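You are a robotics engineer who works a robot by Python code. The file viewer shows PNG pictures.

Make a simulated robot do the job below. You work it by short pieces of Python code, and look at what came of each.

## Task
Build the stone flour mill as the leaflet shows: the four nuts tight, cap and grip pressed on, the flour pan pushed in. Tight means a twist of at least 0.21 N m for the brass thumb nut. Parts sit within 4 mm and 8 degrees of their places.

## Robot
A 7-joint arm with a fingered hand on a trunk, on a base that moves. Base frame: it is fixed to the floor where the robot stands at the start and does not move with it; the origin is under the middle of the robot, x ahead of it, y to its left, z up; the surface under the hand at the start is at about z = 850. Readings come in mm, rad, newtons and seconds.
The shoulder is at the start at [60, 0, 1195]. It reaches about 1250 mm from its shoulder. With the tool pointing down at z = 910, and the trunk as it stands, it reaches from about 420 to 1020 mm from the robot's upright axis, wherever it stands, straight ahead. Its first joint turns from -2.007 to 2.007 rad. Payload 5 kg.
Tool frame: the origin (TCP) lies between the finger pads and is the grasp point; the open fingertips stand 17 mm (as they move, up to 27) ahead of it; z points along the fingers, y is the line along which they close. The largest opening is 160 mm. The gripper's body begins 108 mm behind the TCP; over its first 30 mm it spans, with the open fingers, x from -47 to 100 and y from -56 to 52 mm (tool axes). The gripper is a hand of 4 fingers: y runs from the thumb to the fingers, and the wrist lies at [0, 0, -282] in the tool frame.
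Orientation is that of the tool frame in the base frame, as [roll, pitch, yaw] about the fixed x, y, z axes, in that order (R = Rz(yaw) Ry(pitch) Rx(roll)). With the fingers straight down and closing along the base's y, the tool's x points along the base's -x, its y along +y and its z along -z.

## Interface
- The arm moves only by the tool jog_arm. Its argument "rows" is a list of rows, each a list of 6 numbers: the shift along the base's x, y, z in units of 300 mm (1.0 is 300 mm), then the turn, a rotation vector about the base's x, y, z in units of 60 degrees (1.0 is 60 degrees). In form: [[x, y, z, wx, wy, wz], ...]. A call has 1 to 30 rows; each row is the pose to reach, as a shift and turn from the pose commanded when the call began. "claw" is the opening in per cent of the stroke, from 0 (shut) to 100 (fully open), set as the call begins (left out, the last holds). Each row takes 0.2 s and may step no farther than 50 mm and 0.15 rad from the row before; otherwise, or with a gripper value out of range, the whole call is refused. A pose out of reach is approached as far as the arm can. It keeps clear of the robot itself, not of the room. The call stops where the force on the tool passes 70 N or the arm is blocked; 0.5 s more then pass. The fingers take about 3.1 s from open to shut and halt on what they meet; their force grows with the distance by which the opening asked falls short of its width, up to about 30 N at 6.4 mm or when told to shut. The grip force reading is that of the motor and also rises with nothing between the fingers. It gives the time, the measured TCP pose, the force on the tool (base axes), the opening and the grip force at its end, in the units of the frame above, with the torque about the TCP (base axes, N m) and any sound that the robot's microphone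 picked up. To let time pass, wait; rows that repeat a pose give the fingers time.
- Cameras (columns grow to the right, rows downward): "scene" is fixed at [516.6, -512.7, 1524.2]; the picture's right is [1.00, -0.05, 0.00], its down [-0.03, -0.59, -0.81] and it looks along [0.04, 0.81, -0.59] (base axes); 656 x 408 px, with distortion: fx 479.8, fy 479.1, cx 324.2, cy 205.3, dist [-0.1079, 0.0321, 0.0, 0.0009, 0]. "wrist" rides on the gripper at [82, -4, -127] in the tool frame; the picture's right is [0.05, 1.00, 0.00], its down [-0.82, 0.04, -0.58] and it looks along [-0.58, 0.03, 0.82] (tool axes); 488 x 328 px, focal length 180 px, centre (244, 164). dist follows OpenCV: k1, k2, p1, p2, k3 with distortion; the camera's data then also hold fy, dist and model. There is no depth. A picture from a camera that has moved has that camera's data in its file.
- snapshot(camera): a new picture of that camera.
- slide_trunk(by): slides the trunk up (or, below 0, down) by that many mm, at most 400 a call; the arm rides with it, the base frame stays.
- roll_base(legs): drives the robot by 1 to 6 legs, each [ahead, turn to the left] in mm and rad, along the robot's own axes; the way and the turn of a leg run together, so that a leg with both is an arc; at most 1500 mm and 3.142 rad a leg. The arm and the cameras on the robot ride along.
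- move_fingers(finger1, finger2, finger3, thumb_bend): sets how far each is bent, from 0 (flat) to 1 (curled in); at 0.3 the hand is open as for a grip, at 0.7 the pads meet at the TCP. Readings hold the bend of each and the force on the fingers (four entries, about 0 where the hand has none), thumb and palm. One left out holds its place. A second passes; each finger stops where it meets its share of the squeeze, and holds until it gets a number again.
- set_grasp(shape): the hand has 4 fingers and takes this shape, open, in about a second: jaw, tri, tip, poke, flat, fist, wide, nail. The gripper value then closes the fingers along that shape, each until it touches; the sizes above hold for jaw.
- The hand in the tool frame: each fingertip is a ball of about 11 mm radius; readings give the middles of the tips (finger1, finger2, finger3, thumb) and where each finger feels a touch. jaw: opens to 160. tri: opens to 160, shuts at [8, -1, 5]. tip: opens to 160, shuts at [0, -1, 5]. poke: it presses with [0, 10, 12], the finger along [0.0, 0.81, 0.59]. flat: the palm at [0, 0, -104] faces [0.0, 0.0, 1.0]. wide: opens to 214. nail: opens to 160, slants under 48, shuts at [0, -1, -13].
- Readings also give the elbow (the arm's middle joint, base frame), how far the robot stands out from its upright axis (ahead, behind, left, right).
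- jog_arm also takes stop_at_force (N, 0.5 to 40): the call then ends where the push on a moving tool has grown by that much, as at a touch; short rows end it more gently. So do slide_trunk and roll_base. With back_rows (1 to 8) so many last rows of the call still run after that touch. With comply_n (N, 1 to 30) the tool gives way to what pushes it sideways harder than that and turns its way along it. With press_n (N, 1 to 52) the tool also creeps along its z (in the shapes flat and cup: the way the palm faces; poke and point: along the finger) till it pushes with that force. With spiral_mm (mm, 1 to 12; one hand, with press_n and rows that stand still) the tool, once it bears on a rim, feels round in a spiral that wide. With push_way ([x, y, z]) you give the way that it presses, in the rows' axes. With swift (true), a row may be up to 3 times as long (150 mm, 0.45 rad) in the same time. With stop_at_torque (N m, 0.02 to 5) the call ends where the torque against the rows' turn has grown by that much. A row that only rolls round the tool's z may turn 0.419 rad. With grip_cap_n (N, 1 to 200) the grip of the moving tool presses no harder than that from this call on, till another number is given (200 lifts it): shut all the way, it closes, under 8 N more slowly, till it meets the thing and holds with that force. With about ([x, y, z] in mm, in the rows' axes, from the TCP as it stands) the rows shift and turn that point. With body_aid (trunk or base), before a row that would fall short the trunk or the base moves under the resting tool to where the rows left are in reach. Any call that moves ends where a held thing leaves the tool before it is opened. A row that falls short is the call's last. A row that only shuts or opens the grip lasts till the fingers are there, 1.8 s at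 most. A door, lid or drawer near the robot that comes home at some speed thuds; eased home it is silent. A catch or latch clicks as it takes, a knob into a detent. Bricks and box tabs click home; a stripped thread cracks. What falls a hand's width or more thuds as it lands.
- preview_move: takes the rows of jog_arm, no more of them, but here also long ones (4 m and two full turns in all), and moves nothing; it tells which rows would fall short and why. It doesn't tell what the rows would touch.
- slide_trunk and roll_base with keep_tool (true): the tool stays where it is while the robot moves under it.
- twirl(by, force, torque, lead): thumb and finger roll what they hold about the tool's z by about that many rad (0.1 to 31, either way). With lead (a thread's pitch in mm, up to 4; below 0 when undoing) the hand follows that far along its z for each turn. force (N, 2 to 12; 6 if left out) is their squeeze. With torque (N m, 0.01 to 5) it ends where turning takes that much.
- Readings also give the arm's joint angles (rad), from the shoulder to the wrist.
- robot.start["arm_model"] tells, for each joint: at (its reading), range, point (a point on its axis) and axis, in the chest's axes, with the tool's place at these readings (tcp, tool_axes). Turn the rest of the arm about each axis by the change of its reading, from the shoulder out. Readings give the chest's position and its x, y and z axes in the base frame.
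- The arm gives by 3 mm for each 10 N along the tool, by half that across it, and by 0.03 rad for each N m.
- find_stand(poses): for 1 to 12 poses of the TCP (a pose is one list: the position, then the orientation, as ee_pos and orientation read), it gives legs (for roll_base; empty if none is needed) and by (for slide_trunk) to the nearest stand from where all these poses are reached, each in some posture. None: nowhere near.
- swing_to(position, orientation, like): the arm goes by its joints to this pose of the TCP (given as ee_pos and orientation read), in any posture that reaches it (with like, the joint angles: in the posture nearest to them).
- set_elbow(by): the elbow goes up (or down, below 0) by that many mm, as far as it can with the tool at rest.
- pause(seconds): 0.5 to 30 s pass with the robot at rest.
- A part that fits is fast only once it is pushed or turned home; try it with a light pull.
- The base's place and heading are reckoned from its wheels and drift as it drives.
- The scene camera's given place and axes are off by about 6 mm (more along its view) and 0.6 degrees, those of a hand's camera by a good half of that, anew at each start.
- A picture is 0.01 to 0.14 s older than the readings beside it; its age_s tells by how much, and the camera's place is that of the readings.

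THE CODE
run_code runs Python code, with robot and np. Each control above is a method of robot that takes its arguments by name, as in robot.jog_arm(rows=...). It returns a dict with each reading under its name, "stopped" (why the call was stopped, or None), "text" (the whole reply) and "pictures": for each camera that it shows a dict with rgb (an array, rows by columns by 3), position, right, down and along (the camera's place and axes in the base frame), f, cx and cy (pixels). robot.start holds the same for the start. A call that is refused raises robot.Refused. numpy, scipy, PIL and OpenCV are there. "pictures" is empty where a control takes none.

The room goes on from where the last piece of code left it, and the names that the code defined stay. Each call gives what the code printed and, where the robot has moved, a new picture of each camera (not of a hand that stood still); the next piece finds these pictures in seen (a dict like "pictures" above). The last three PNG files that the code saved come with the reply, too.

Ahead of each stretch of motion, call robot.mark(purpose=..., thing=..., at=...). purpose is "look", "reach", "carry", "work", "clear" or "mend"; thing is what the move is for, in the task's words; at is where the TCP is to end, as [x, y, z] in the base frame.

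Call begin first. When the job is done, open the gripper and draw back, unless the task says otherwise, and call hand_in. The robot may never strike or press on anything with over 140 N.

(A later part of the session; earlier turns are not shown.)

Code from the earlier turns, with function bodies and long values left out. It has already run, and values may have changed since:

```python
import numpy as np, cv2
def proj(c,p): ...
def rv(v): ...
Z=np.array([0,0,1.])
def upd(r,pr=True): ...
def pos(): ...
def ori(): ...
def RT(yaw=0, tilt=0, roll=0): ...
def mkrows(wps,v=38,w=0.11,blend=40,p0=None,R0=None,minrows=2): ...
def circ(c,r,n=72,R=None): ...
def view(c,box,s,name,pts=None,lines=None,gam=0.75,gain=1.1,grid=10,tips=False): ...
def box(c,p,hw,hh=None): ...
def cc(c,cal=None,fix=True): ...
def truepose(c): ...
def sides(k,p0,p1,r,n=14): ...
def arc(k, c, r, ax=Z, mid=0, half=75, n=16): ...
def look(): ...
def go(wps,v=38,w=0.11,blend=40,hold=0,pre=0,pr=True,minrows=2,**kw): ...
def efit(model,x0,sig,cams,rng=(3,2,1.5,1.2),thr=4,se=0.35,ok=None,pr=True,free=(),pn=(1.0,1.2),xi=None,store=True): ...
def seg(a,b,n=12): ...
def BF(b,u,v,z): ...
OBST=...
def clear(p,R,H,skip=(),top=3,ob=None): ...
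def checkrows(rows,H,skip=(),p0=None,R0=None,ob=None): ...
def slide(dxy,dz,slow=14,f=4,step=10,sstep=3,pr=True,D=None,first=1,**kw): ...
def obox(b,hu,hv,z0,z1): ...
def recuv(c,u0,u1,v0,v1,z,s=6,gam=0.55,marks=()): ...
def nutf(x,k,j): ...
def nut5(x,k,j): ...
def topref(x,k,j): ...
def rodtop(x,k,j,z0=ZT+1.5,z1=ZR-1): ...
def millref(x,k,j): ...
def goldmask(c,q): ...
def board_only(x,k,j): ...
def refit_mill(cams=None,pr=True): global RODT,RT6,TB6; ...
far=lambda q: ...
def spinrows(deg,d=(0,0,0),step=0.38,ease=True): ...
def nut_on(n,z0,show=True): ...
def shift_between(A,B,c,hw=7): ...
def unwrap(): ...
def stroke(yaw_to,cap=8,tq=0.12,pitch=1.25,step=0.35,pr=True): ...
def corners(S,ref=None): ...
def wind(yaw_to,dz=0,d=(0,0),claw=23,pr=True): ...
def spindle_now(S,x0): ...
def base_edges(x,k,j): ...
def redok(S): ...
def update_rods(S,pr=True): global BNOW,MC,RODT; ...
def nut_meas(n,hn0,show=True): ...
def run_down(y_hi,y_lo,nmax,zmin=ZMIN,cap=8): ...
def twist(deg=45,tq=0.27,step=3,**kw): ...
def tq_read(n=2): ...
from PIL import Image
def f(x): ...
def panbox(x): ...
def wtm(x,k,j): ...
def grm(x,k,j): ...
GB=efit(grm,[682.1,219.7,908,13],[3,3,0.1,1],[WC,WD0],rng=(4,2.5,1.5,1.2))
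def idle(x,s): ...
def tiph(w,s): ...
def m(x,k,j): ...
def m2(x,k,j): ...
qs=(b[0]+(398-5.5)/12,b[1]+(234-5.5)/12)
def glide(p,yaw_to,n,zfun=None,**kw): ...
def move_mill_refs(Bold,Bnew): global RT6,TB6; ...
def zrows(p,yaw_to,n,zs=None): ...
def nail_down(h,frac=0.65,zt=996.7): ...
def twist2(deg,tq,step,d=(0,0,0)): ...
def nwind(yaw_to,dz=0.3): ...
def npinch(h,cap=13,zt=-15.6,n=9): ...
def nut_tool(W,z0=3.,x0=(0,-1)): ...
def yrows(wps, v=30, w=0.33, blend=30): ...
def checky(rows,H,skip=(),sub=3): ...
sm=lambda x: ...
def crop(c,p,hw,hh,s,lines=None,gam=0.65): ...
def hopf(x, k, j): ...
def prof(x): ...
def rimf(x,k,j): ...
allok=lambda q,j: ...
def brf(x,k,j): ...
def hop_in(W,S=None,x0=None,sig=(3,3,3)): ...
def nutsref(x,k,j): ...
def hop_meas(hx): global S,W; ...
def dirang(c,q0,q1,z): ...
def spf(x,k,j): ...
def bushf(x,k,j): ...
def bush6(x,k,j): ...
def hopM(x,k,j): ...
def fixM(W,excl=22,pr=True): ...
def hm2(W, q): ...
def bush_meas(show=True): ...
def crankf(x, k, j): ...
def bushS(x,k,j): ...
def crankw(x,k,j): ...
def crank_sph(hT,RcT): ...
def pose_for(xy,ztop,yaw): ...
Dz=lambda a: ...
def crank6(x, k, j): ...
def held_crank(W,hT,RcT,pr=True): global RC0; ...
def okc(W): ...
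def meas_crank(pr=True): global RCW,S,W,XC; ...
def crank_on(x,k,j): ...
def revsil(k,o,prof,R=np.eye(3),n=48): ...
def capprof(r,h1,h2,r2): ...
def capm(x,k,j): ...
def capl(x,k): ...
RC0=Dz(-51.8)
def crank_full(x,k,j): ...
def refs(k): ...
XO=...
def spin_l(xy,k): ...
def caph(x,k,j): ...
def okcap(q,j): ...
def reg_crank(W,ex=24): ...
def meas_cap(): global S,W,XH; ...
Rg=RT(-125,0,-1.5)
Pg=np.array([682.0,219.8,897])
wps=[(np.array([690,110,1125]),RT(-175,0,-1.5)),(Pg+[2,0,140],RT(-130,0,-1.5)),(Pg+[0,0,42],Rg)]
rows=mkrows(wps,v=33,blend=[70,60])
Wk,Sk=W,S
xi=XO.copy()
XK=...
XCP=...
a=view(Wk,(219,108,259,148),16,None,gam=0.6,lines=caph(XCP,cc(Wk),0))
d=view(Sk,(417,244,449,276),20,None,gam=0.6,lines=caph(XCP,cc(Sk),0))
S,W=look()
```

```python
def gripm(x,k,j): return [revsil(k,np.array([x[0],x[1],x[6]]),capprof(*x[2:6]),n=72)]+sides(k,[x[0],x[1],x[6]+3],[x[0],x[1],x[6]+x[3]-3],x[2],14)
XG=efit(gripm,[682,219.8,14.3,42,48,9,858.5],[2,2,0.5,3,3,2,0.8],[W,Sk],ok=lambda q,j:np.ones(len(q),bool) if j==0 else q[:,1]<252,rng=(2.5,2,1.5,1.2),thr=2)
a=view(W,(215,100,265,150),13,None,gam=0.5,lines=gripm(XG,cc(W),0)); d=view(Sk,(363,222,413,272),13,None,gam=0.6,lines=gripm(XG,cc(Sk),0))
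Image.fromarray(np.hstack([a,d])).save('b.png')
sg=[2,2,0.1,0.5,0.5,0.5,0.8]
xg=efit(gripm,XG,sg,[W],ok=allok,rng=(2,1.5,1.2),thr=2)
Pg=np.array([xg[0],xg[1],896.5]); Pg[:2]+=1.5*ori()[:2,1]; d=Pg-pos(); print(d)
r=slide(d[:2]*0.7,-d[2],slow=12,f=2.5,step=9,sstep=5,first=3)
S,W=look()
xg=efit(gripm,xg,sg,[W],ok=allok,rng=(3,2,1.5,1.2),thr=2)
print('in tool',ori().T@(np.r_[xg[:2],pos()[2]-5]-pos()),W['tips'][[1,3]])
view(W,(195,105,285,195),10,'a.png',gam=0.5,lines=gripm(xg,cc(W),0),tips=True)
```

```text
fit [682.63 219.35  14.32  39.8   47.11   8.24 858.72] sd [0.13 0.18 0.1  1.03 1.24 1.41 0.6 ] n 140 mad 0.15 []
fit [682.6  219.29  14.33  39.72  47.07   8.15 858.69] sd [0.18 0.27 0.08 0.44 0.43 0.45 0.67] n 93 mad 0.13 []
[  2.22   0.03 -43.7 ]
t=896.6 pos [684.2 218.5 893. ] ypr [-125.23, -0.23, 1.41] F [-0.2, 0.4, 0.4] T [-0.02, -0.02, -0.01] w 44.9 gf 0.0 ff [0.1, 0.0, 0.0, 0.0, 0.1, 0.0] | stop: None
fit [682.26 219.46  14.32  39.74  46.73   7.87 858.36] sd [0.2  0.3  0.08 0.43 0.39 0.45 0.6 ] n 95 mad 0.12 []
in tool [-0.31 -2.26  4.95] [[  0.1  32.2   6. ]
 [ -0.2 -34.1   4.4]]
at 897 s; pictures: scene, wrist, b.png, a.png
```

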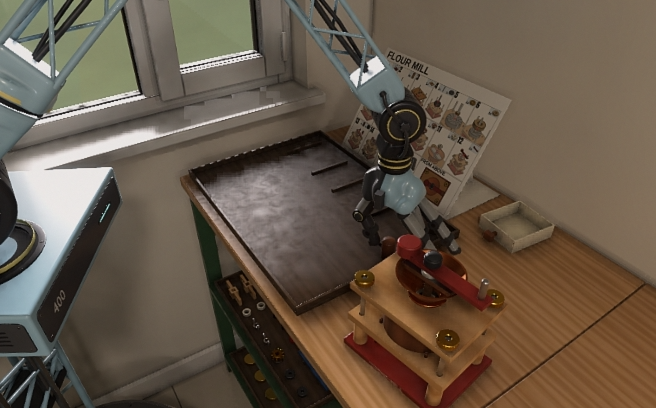

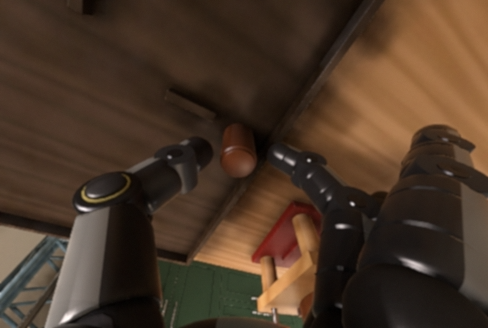

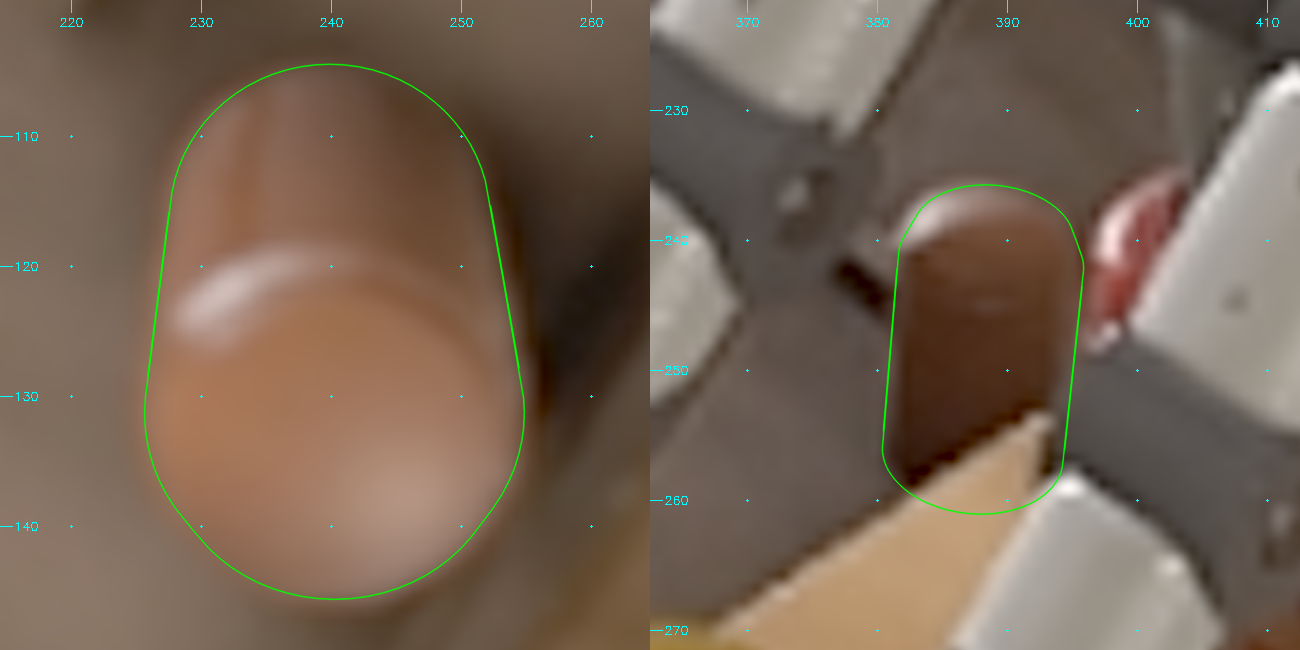

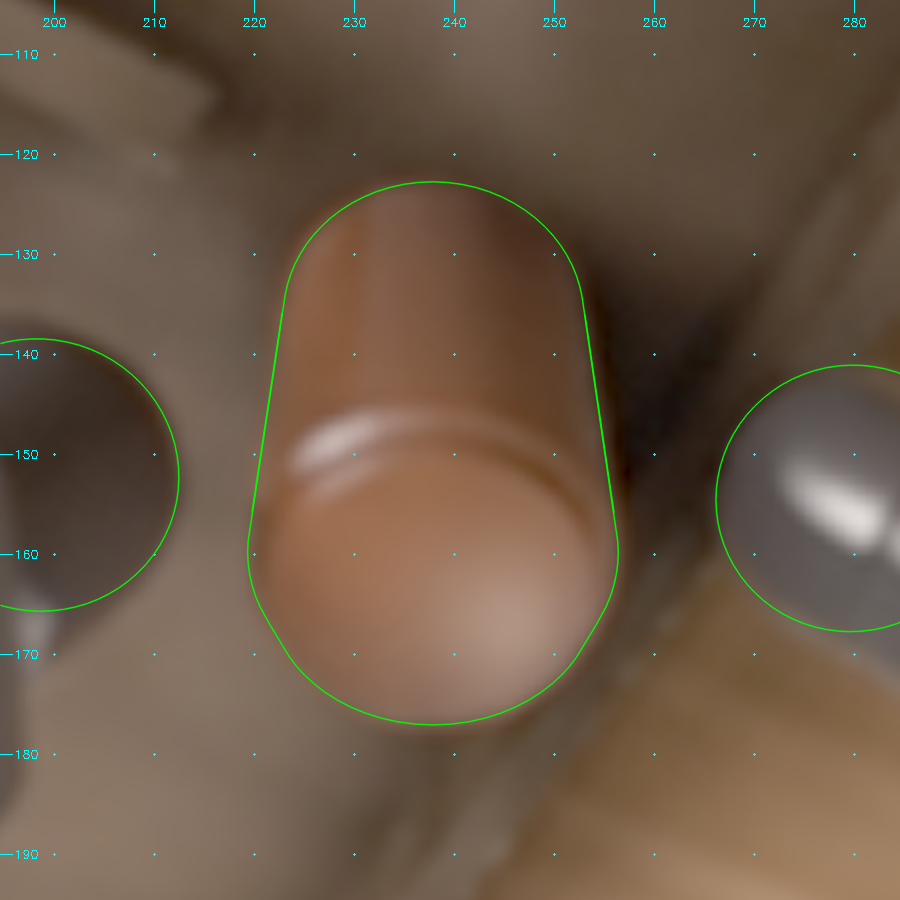

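```python
r=upd(robot.jog_arm(rows=[[0]*6]*5,claw=0,grip_cap_n=9))
print(r['fingertips'])
robot.mark(purpose='carry',thing='grip',at=[744,-87,1092])
r=upd(robot.jog_arm(rows=[[0,0,z/300,0,0,0] for z in (3,10,22,36)]))
S,W=look()
GP=[14.32,39.8,47.0,8.1]
def griph(x,k,j):
    R=rv(np.radians([x[3],x[4],0])); o=np.array(x[:3])
    return [revsil(k,o,capprof(*GP),R,n=72)]+sides(k,o+R[:,2]*3,o+R[:,2]*37,GP[0],14)
gT=np.array([-0.3,-1.4,34.7])
def okg(q,j): return ~((q[:,1]>139)&(q[:,1]<169)) if j==0 else np.ones(len(q),bool)
XGH=efit(griph,np.r_[pos()+ori()@gT,0,0],[1.5,1.5,1,2,2],[W],ok=okg,rng=(3,2,1.5,1.2),thr=2)
print(ori().T@(XGH[:3]-pos()),W['tips'][[1,3]])
a=view(W,(205,115,275,185),10,None,gam=0.5,lines=griph(XGH,cc(W),0)); d=view(S,(355,200,425,270),10,None,gam=0.6,lines=griph(XGH,cc(S),0))
Image.fromarray(np.hstack([a,d])).save('a.png')
```

```text
t=899.3 pos [684.2 218.5 893. ] ypr [-125.23, -0.23, 1.41] F [-0.01, 0.0, 0.22] T [0.03, 0.0, -0.01] w 24.2 gf 8.5 ff [0.0, 6.9, 0.0, 0.1, 6.9, 0.0] | stop: None
    {'touch': [None, [0.5, 12.9, 5.6], None, [-0.4, -13.4, 3.7]]}
[[29.7, 98.6, 3.1], [0.1, 21.5, 5.8], [-30.6, 105.9, -0.7], [-0.2, -23.2, 4.3]]
t=900.6 pos [684.9 219.  930.4] ypr [-125.34, -0.11, 1.41] F [0.0, 0.1, 0.5] T [0.0, 0.01, 0.02] w 24.2 gf 9.2 ff [0.1, 6.9, 0.0, 0.0, 7.0, 0.0] | stop: None
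    {'touch': [None, [1.0, 13.8, 5.3], None, [-1.0, -12.3, 4.5]]}
fit [684.31 218.18 895.75  -0.56  -0.27] sd [0.21 0.29 0.86 0.79 0.58] n 57 mad 0.11 []
[-0.94 -0.86 34.64] [[  0.1  21.5   5.8]
 [ -0.2 -23.2   4.3]]
at 901 s; pictures: scene, wrist, a.png
```

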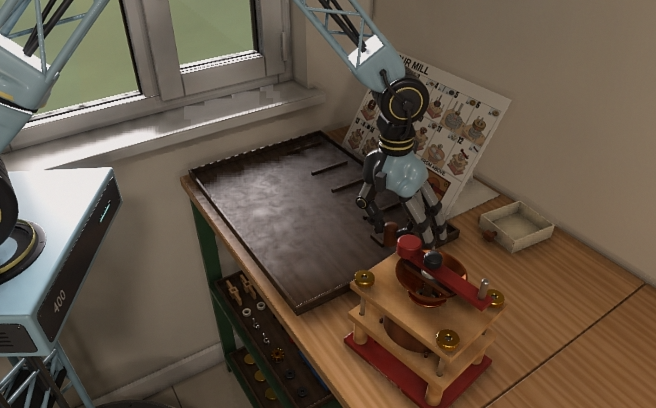

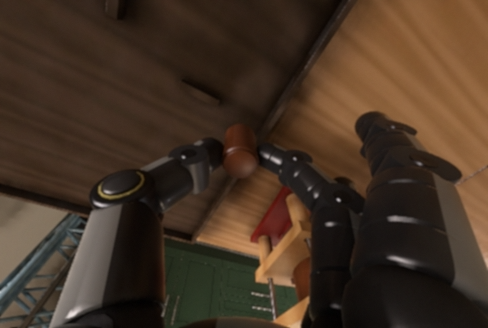

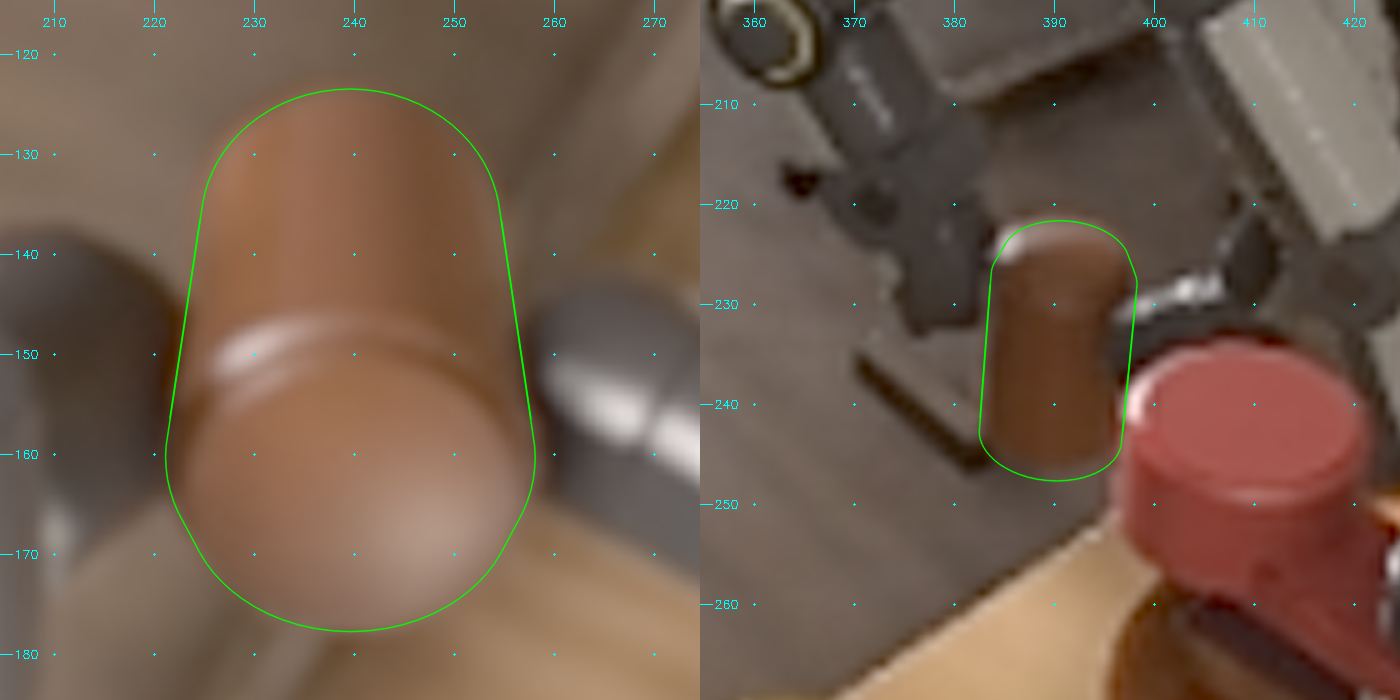

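```python
gT=ori().T@(XGH[:3]-pos())
RK=rv(np.radians(XK[3:6]))@RC0; KP=XK[:3]+RK@[85.3,0,32.6]; print(KP,RK[:,2])
CB=[XK[0],XK[1],-54.2]
OBST['crank']=obox([*BF(CB,26,0,0)[:2],CB[2]],71,12.3,1046,1056.6); OBST['crankwt']=obox([*BF(CB,-43.5,0,0)[:2],CB[2]],17.8,17.8,1046,1070.5); OBST['crankpin']=obox([*KP[:2],CB[2]],5,5,1056,1089)
OBST.pop('grip',None)
HG=np.vstack([tiph(26,1),[[-1,-1,z,14.5] for z in (0,10,21)],[[x-1,y-1,30,5] for x,y in ((10,0),(-10,0),(0,10),(0,-10),(0,0))]])
Rh=ori(); ph=KP+[0,0,16]-Rh@gT; print(ph)
wps=[(pos()+[4,-6,130],None),(np.array([725,60,1160]),None),(ph+[-3,22,20],None),(ph+[0,1.5,0],None)]
rows=mkrows(wps,v=33,blend=[70,70,25]); print(len(rows),checkrows(rows,HG))
r=go(wps,v=33,blend=[70,70,25])
S,W=look()
a=view(W,(195,85,285,185),8,None,gam=0.55,lines=[circ(KP,4.9)]); d=view(S,(450,230,520,310),10,None,gam=0.6,lines=[circ(KP,4.9)])
Image.fromarray(np.hstack([a,d])).save('a.png')
```

```text
[ 744.42  -86.54 1088.57] [0.01 0.01 1.  ]
[ 745.01  -85.72 1139.22]
16 [(14.7, 15, 'crankpin', [-1, -1, 21]), (20.3, 14, 'crankpin', [-1, -1, 21]), (32.8, 0, 'twR', [-1, 9, 30])]
t=904.3 pos [ 743.   -83.7 1140.1] ypr [-125.28, -0.06, 1.41] F [0.5, -0.7, -0.2] T [-0.02, 0.03, 0.02] w 24.2 gf 9.2 ff [0.0, 6.8, 0.0, 0.0, 7.0, 0.1] | stop: None
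    {'touch': [None, [0.8, 13.0, 4.4], None, [-1.2, -13.3, 3.9]]}
at 904 s; pictures: scene, wrist, a.png
```

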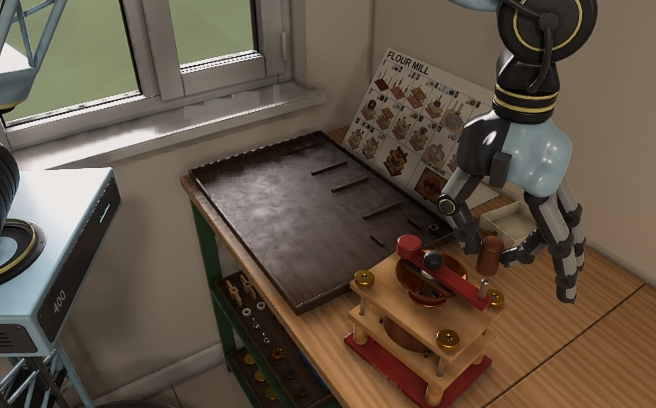

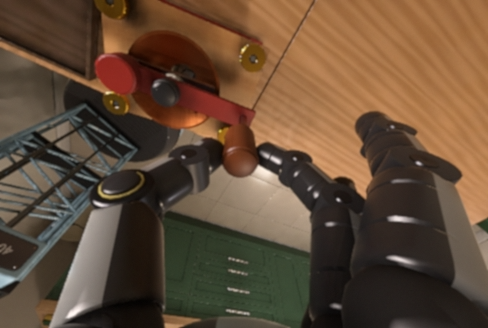

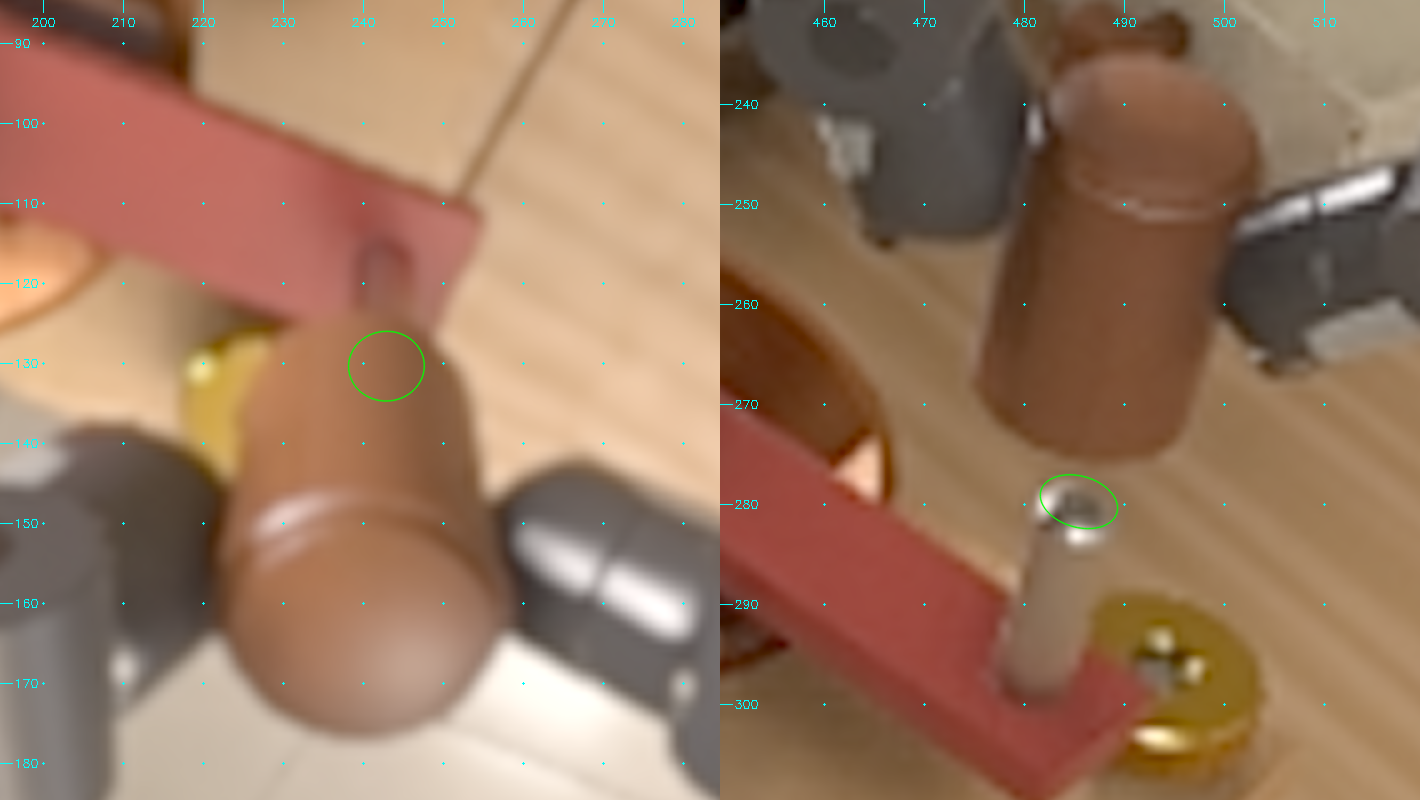

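```python
def crank_side(x,k,j):
    R=rv(np.radians(x[3:6]))@RC0; o=np.array(x[:3]); P=lambda u,v,z=0:o+R@np.array([u,v,z],float); hw=12.2
    near=np.sign((k['position']-o)@R[:,1])
    L=[seg(P(22,-near*hw),P(68,-near*hw),16),seg(P(20,near*hw,-9.7),P(93,near*hw,-9.7),22),seg(P(20,near*hw),P(93,near*hw),22),seg(P(97.15,-9),P(97.15,10),8)]
    L+=[arc(k,P(-43.5,0,14.1),17.8,Z,180,80,16)]
    return L
def pinm(p,k,top=True):
    ax=RK[:,2]; p=np.array(p)
    return sides(k,p-ax*29,p-ax*3,4.9,14)+([arc(k,p,4.7,Z,180,70,8)] if top else [])+[arc(k,p-ax*32.6,4.9,Z,0,70,8)]
def not_grip(k,q,XGH):
    from matplotlib.path import Path
    return None
def inpoly(poly,q,m=1.5):
    c=poly.astype(np.float32).reshape(-1,1,2); return np.array([cv2.pointPolygonTest(c,(float(a),float(b)),True)>-m for a,b in q])
def reg_side(W):
    W.pop('fix',None); gs=proj(cc(W),griph(np.r_[W['tcp']+W['R']@gT,0,0],cc(W),0)[0])
    efit(lambda x,k,j:crank_side(XK,k,j)+pinm(KP,k,False)+refs(k),[0.],[1.],[W],ok=lambda q,j:(q[:,1]>2)&hm2(W,q)&~inpoly(gs,q),rng=(3,2,1.5,1.2),thr=3,free=(0,),pn=(1.5,1.2))
    return gs
gs=reg_side(W)
def pin3(x,k,j): return pinm(x,k,j==1) if j<2 else [circ(np.array(x),4.9)]
KP2=efit(pin3,KP,[1,1,1],[W,S,Wk],ok=lambda q,j:~inpoly(gs,q) if j==0 else q[:,1]>2,rng=(2,1.5,1.2),thr=2.5)
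tp,tR=truepose(W)
def okg(q,j): return ~((q[:,1]>139)&(q[:,1]<169)) if j==0 else (q[:,1]>qs[1]-33)&~((q[:,1]<qs[1]-1)&(q[:,1]>qs[1]-18)&(q[:,0]>qs[0]))
qs=proj(cc(S),tp+tR@gT)
XGH=efit(griph,np.r_[tp+tR@gT,0,0],[1.5,1.5,1.5,2,2],[W,S],ok=okg,rng=(3,2,1.5,1.2),thr=2)
print('by hand',tp+tR@gT,'to pin',KP2-XGH[:3])
a=view(W,(160,70,290,190),6,None,gam=0.55,lines=pinm(KP2,cc(W),False)+griph(XGH,cc(W),0)+crank_side(XK,cc(W),0)); d=view(S,(455,230,515,310),9,None,gam=0.6,lines=pinm(KP2,cc(S))+griph(XGH,cc(S),0)+crank_side(XK,cc(S),0))
Image.fromarray(np.hstack([a,d])).save('a.png')
```

```text
fit [0.] sd [1.] n 164 mad 0.31 [[-0.57, -0.78, -0.78]]
fit [ 744.44  -86.54 1088.26] sd [0.06 0.07 0.37] n 125 mad 0.24 []
fit [ 740.92  -84.33 1106.57   -2.05    2.32] sd [0.15 0.17 0.18 0.42 0.31] n 113 mad 0.17 []
by hand [ 741.85  -85.28 1104.67] to pin [  3.52  -2.21 -18.31]
at 904 s; pictures: a.png
```

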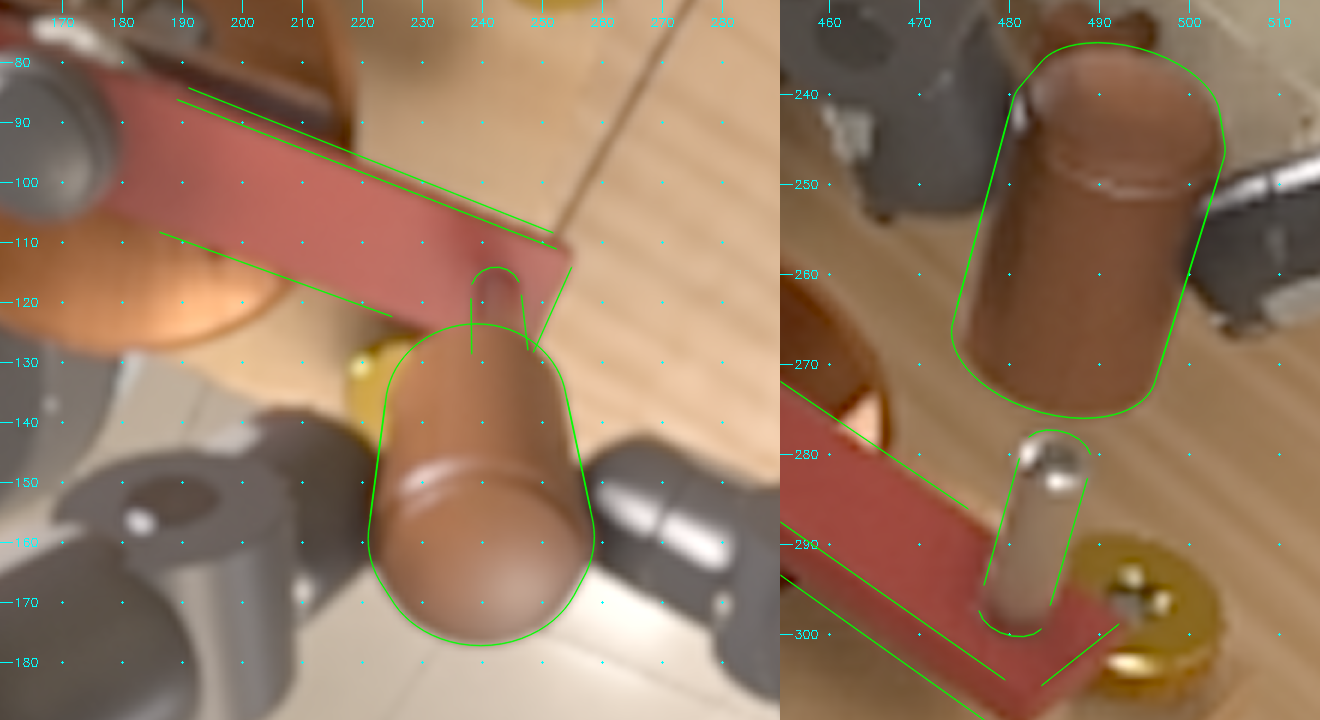

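```python
def griph2(x,k,j):
    R=rv(np.radians([x[3],x[4],0])); o=np.array(x[:3]); b=x[9]*(1 if j==0 else -1)
    return [revsil(k,o-R[:,2]*b*0.5,capprof(x[5]+b,x[6]+b,x[7]+b,x[8]+b),R,n=72)]+sides(k,o+R[:,2]*3,o+R[:,2]*37,x[5]+b,20)
def okg(q,j): return ~((q[:,1]>141)&(q[:,1]<166)) if j==0 else (q[:,1]>qs[1]-36)&~((q[:,1]<qs[1]-4)&(q[:,1]>qs[1]-19)&(q[:,0]>qs[0]))&~((q[:,1]<qs[1]-16)&(q[:,0]<qs[0]+1))
XG2=efit(griph2,np.r_[tp+tR@gT,0,0,*GP,0],[1.5,1.5,1.5,2,2,0.5,1.5,1.5,1.5,0.25],[W,S],ok=okg,rng=(3,2,1.5,1.2),thr=2)
print('by hand',tp+tR@gT,'to pin',KP2-XG2[:3],'in tool',tR.T@(XG2[:3]-tp))
a=view(W,(210,110,270,185),9,None,gam=0.55,lines=pinm(KP2,cc(W),False)+griph2(XG2,cc(W),0)); d=view(S,(460,230,515,305),9,None,gam=0.6,lines=pinm(KP2,cc(S))+griph2(XG2,cc(S),1))
Image.fromarray(np.hstack([a,d])).save('a.png')
```

```text
fit [ 741.72  -84.05 1106.07   -0.42    0.77   13.56   41.53   46.5     8.3     0.03] sd [0.21 0.29 0.28 0.78 0.54 0.12 0.7  0.66 1.09 0.11] n 141 mad 0.15 []
by hand [ 741.85  -85.28 1104.67] to pin [  2.72  -2.5  -17.81] in tool [-0.01 -1.64 33.22]
at 904 s; pictures: a.png
```

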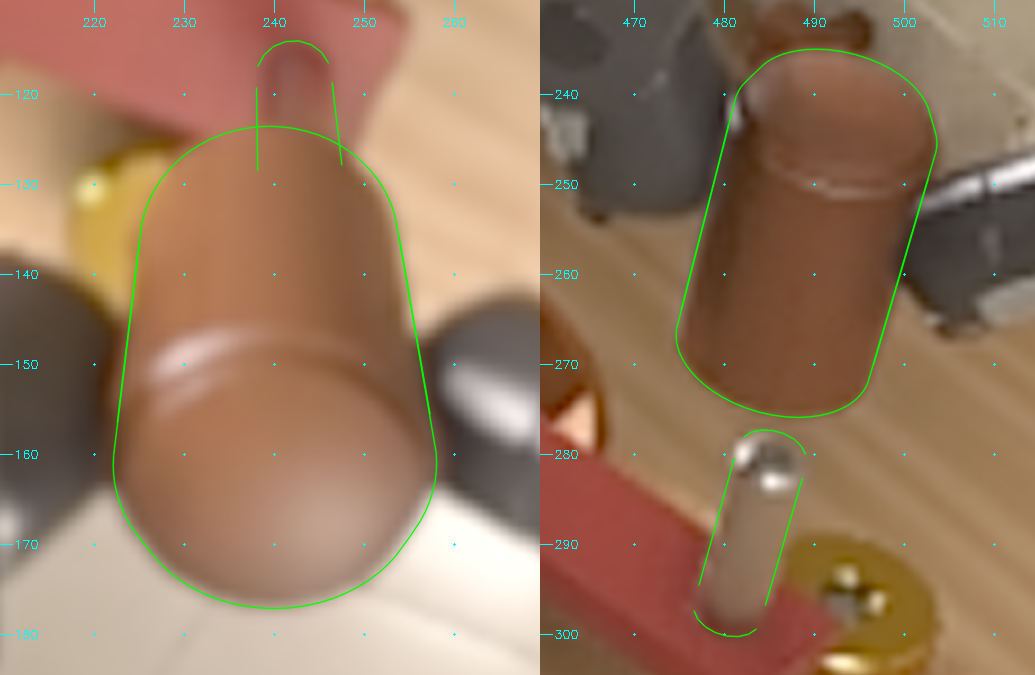

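```python
GP=list(XG2[5:9]); gT=tR.T@(XG2[:3]-tp)
def meas_grip():
    global S,W,XG2,qs
    S,W=look(); reg_side(W); tp,tR=truepose(W); c0=tp+tR@gT; qs=proj(cc(S),c0)
    XG2=efit(griph2,np.r_[c0,-0.4,0.8,*GP,0],[1.5,1.5,2.5,3,3,0.1,0.3,0.3,0.5,0.15],[W,S],ok=okg,rng=(3,2,1.5,1.2),thr=2,pr=False)
    print('by hand',c0.round(2),'fit',XG2[:5].round(2),'to pin',(KP2-XG2[:3]).round(2),'in tool',(tR.T@(XG2[:3]-tp)).round(2))
    a=view(W,(170,75,280,185),7,None,gam=0.55,lines=griph2(XG2,cc(W),0)+crank_side(XK,cc(W),0)); d=view(S,(400,240,515,317),10,None,gam=0.6,lines=pinm(KP2,cc(S))+griph2(XG2,cc(S),1)+crank_side(XK,cc(S),0))
    Image.fromarray(np.hstack([a,d])).save('a.png')
r=slide([2.3,-2.1],12.5,slow=12,f=2,sstep=3,first=1.5)
meas_grip()
```

```text
t=905.8 pos [ 744.8  -86.5 1127.4] ypr [-125.23, -0.06, 1.52] F [0.7, 0.0, -1.0] T [0.04, 0.03, -0.02] w 24.2 gf 9.4 ff [0.0, 7.0, 0.1, 0.0, 6.9, 0.0] | stop: None
    {'touch': [None, [1.7, 13.2, 5.2], None, [-1.0, -12.3, 3.7]]}
fit [0.] sd [1.] n 162 mad 0.35 [[0.35, -0.58, -0.37]]
by hand [ 744.5   -86.68 1093.78] fit [ 744.7   -86.57 1093.71    0.06    0.44] to pin [-0.26  0.03 -5.46] in tool [ 0.2  -1.54 33.29]
at 906 s; pictures: scene, wrist, a.png
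```

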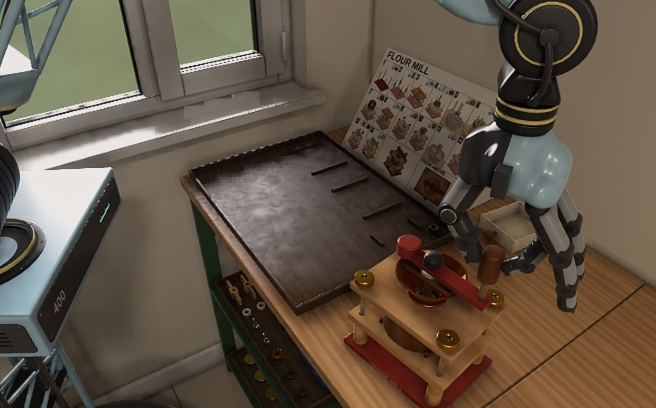

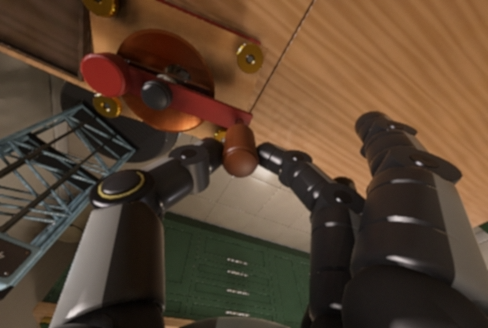

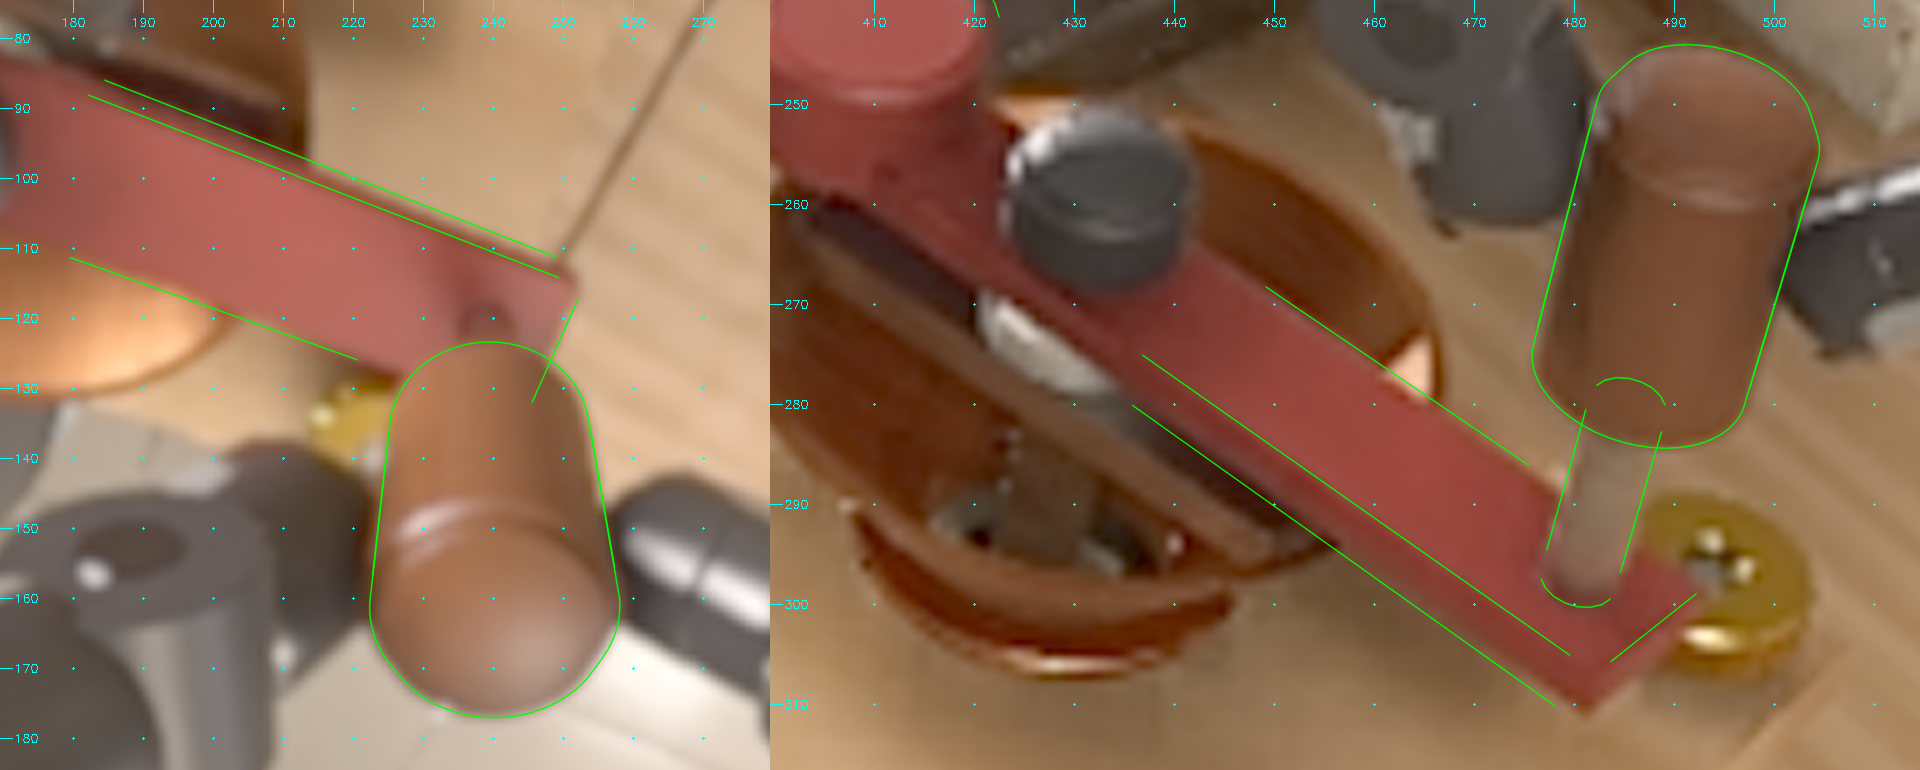

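```python
zs=[1.5,3.5,5.5,7.5,9.5,12,15,18,21,24,27,29.5,31.5,33,34.5,36,37.5,39]
r=upd(robot.jog_arm(rows=[[-0.1/300,0,-z/300,0,0,0] for z in zs],stop_at_force=2.5))
meas_grip()
```

```text
t=909.7 pos [ 747.4  -86.  1088.5] ypr [-125.23, -0.06, 1.52] F [0.2, -0.9, 2.2] T [0.05, 0.03, -0.01] w 24.2 gf 9.1 ff [0.1, 7.6, 0.0, 0.0, 6.8, 0.0] | stop: None
    {'touch': [None, [1.3, 13.6, 5.0], None, [-1.0, -12.9, 3.9]]}
fit [0.] sd [1.] n 119 mad 0.36 [[-0.48, -1.05, -0.1]]
by hand [ 746.28  -86.66 1055.15] fit [ 746.2   -85.95 1054.75    1.32    0.14] to pin [-1.76 -0.59 33.51] in tool [ 0.51 -2.13 33.6 ]
at 910 s; pictures: scene, wrist, a.png
```

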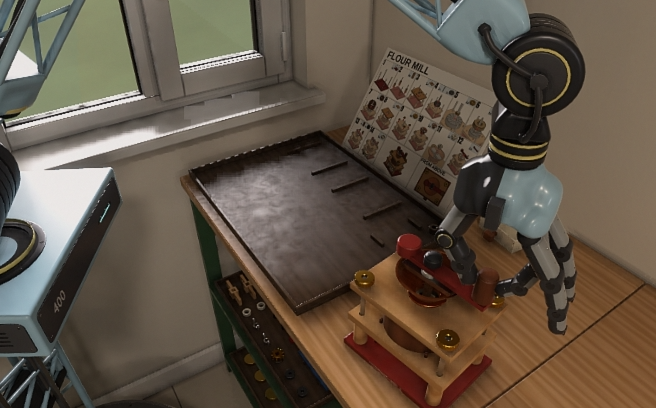

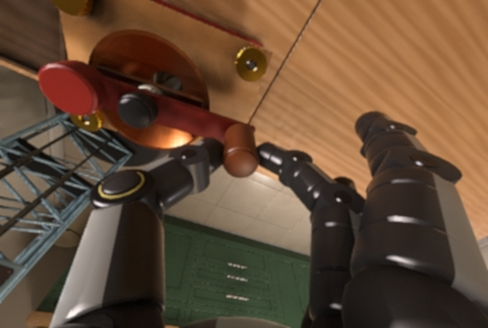

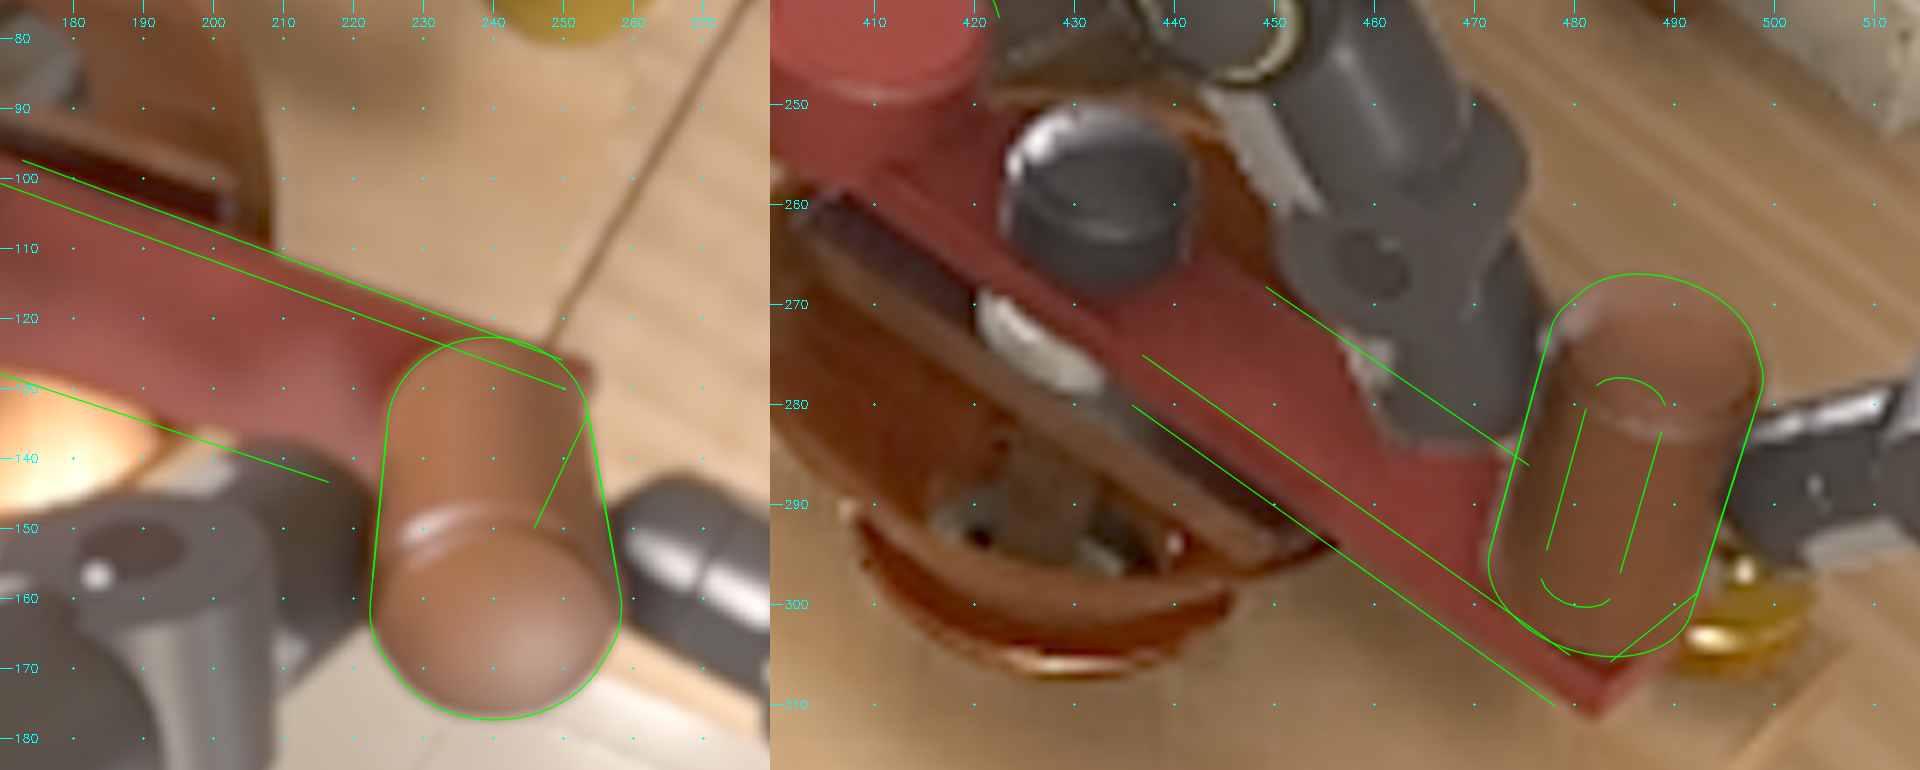

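```python
robot.mark(purpose='work',thing='grip',at=(pos()-[0,0,3]).tolist())
r=upd(robot.jog_arm(rows=[[0]*6]*7,grip_cap_n=16,press_n=9))
meas_grip()
```

```text
t=911.4 pos [ 747.1  -85.6 1080.9] ypr [-125.28, -0.11, 1.35] F [0.66, -1.24, 2.47] T [0.05, 0.1, -0.01] w 22.4 gf 15.9 ff [0.0, 15.7, 0.0, 0.0, 14.5, 0.1] | stop: None
    {'touch': [None, [0.8, 14.6, 4.9], None, [-0.7, -11.6, 4.4]], 'heard': 'snap'}
fit [0.] sd [1.] n 63 mad 0.37 [[0.63, -2.29, 2.15]]
by hand [ 746.98  -87.46 1049.81] fit [ 746.68  -86.53 1046.7     7.06    3.1 ] to pin [-2.24 -0.01 41.56] in tool [ 0.58 -2.49 36.3 ]
at 913 s; pictures: scene, wrist, a.png
```

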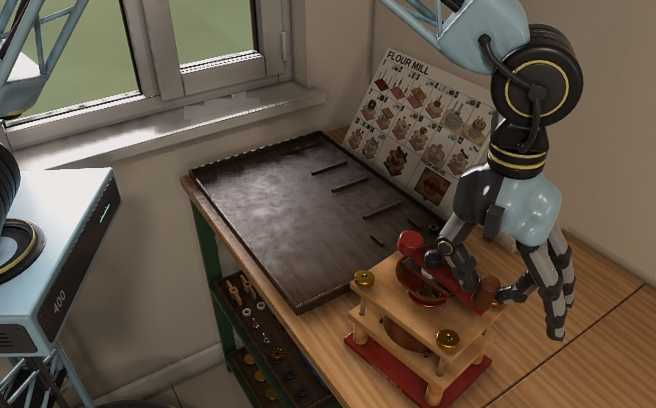

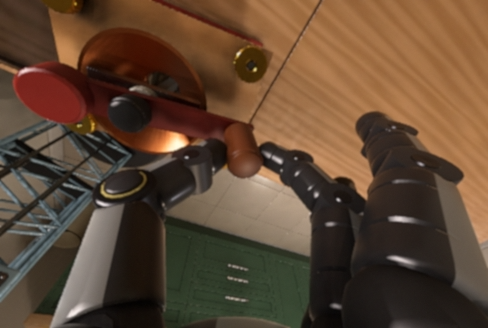

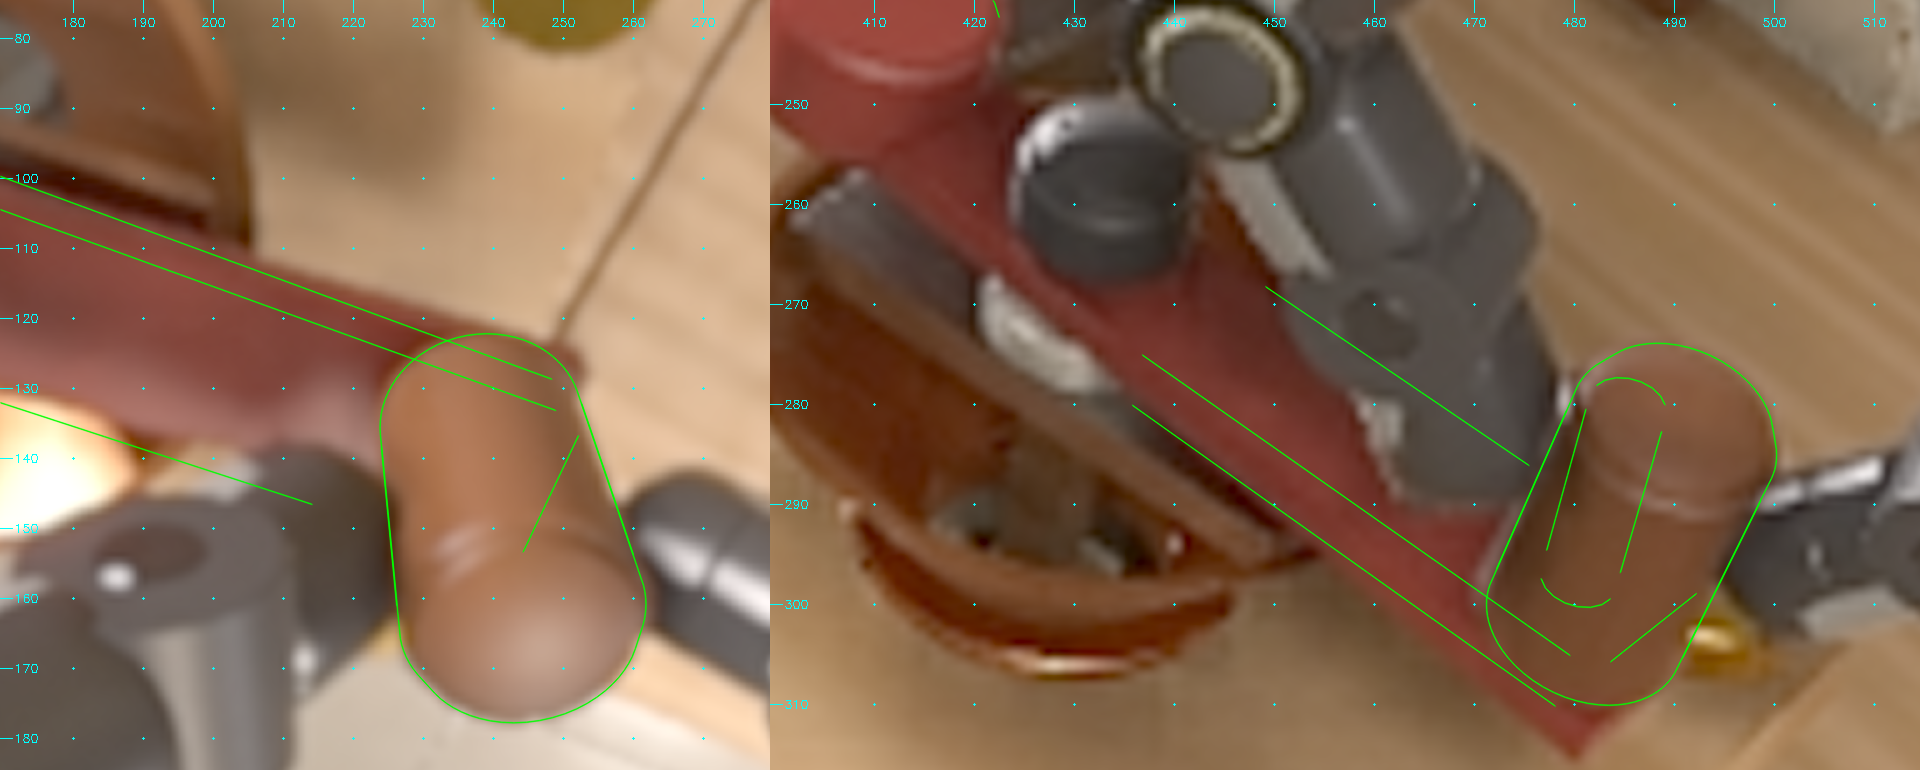

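```python
r=upd(robot.jog_arm(rows=[[0,0,z/300,0,0,0] for z in (1.5,3.5,5.5,7.5,8.7,8.7,8.7)],stop_at_force=6))
meas_grip()
```

```text
t=917.6 pos [ 747.5  -86.8 1086.5] ypr [-125.28, -0.23, 1.35] F [0.64, -0.63, 0.67] T [0.04, 0.04, -0.02] w 21.9 gf 16.0 ff [0.1, 14.7, 0.1, 0.1, 13.6, 0.1] | stop: None
    {'touch': [None, [1.1, 14.0, 5.3], None, [-1.5, -12.1, 4.1]]}
fit [0.] sd [1.] n 103 mad 0.37 [[-1.89, -0.88, 0.14]]
by hand [ 744.83  -87.32 1053.39] fit [ 745.61  -85.77 1052.86    3.59    0.93] to pin [-1.17 -0.77 35.4 ] in tool [ 1.7  -1.92 33.74]
at 918 s; pictures: scene, wrist, a.png
```

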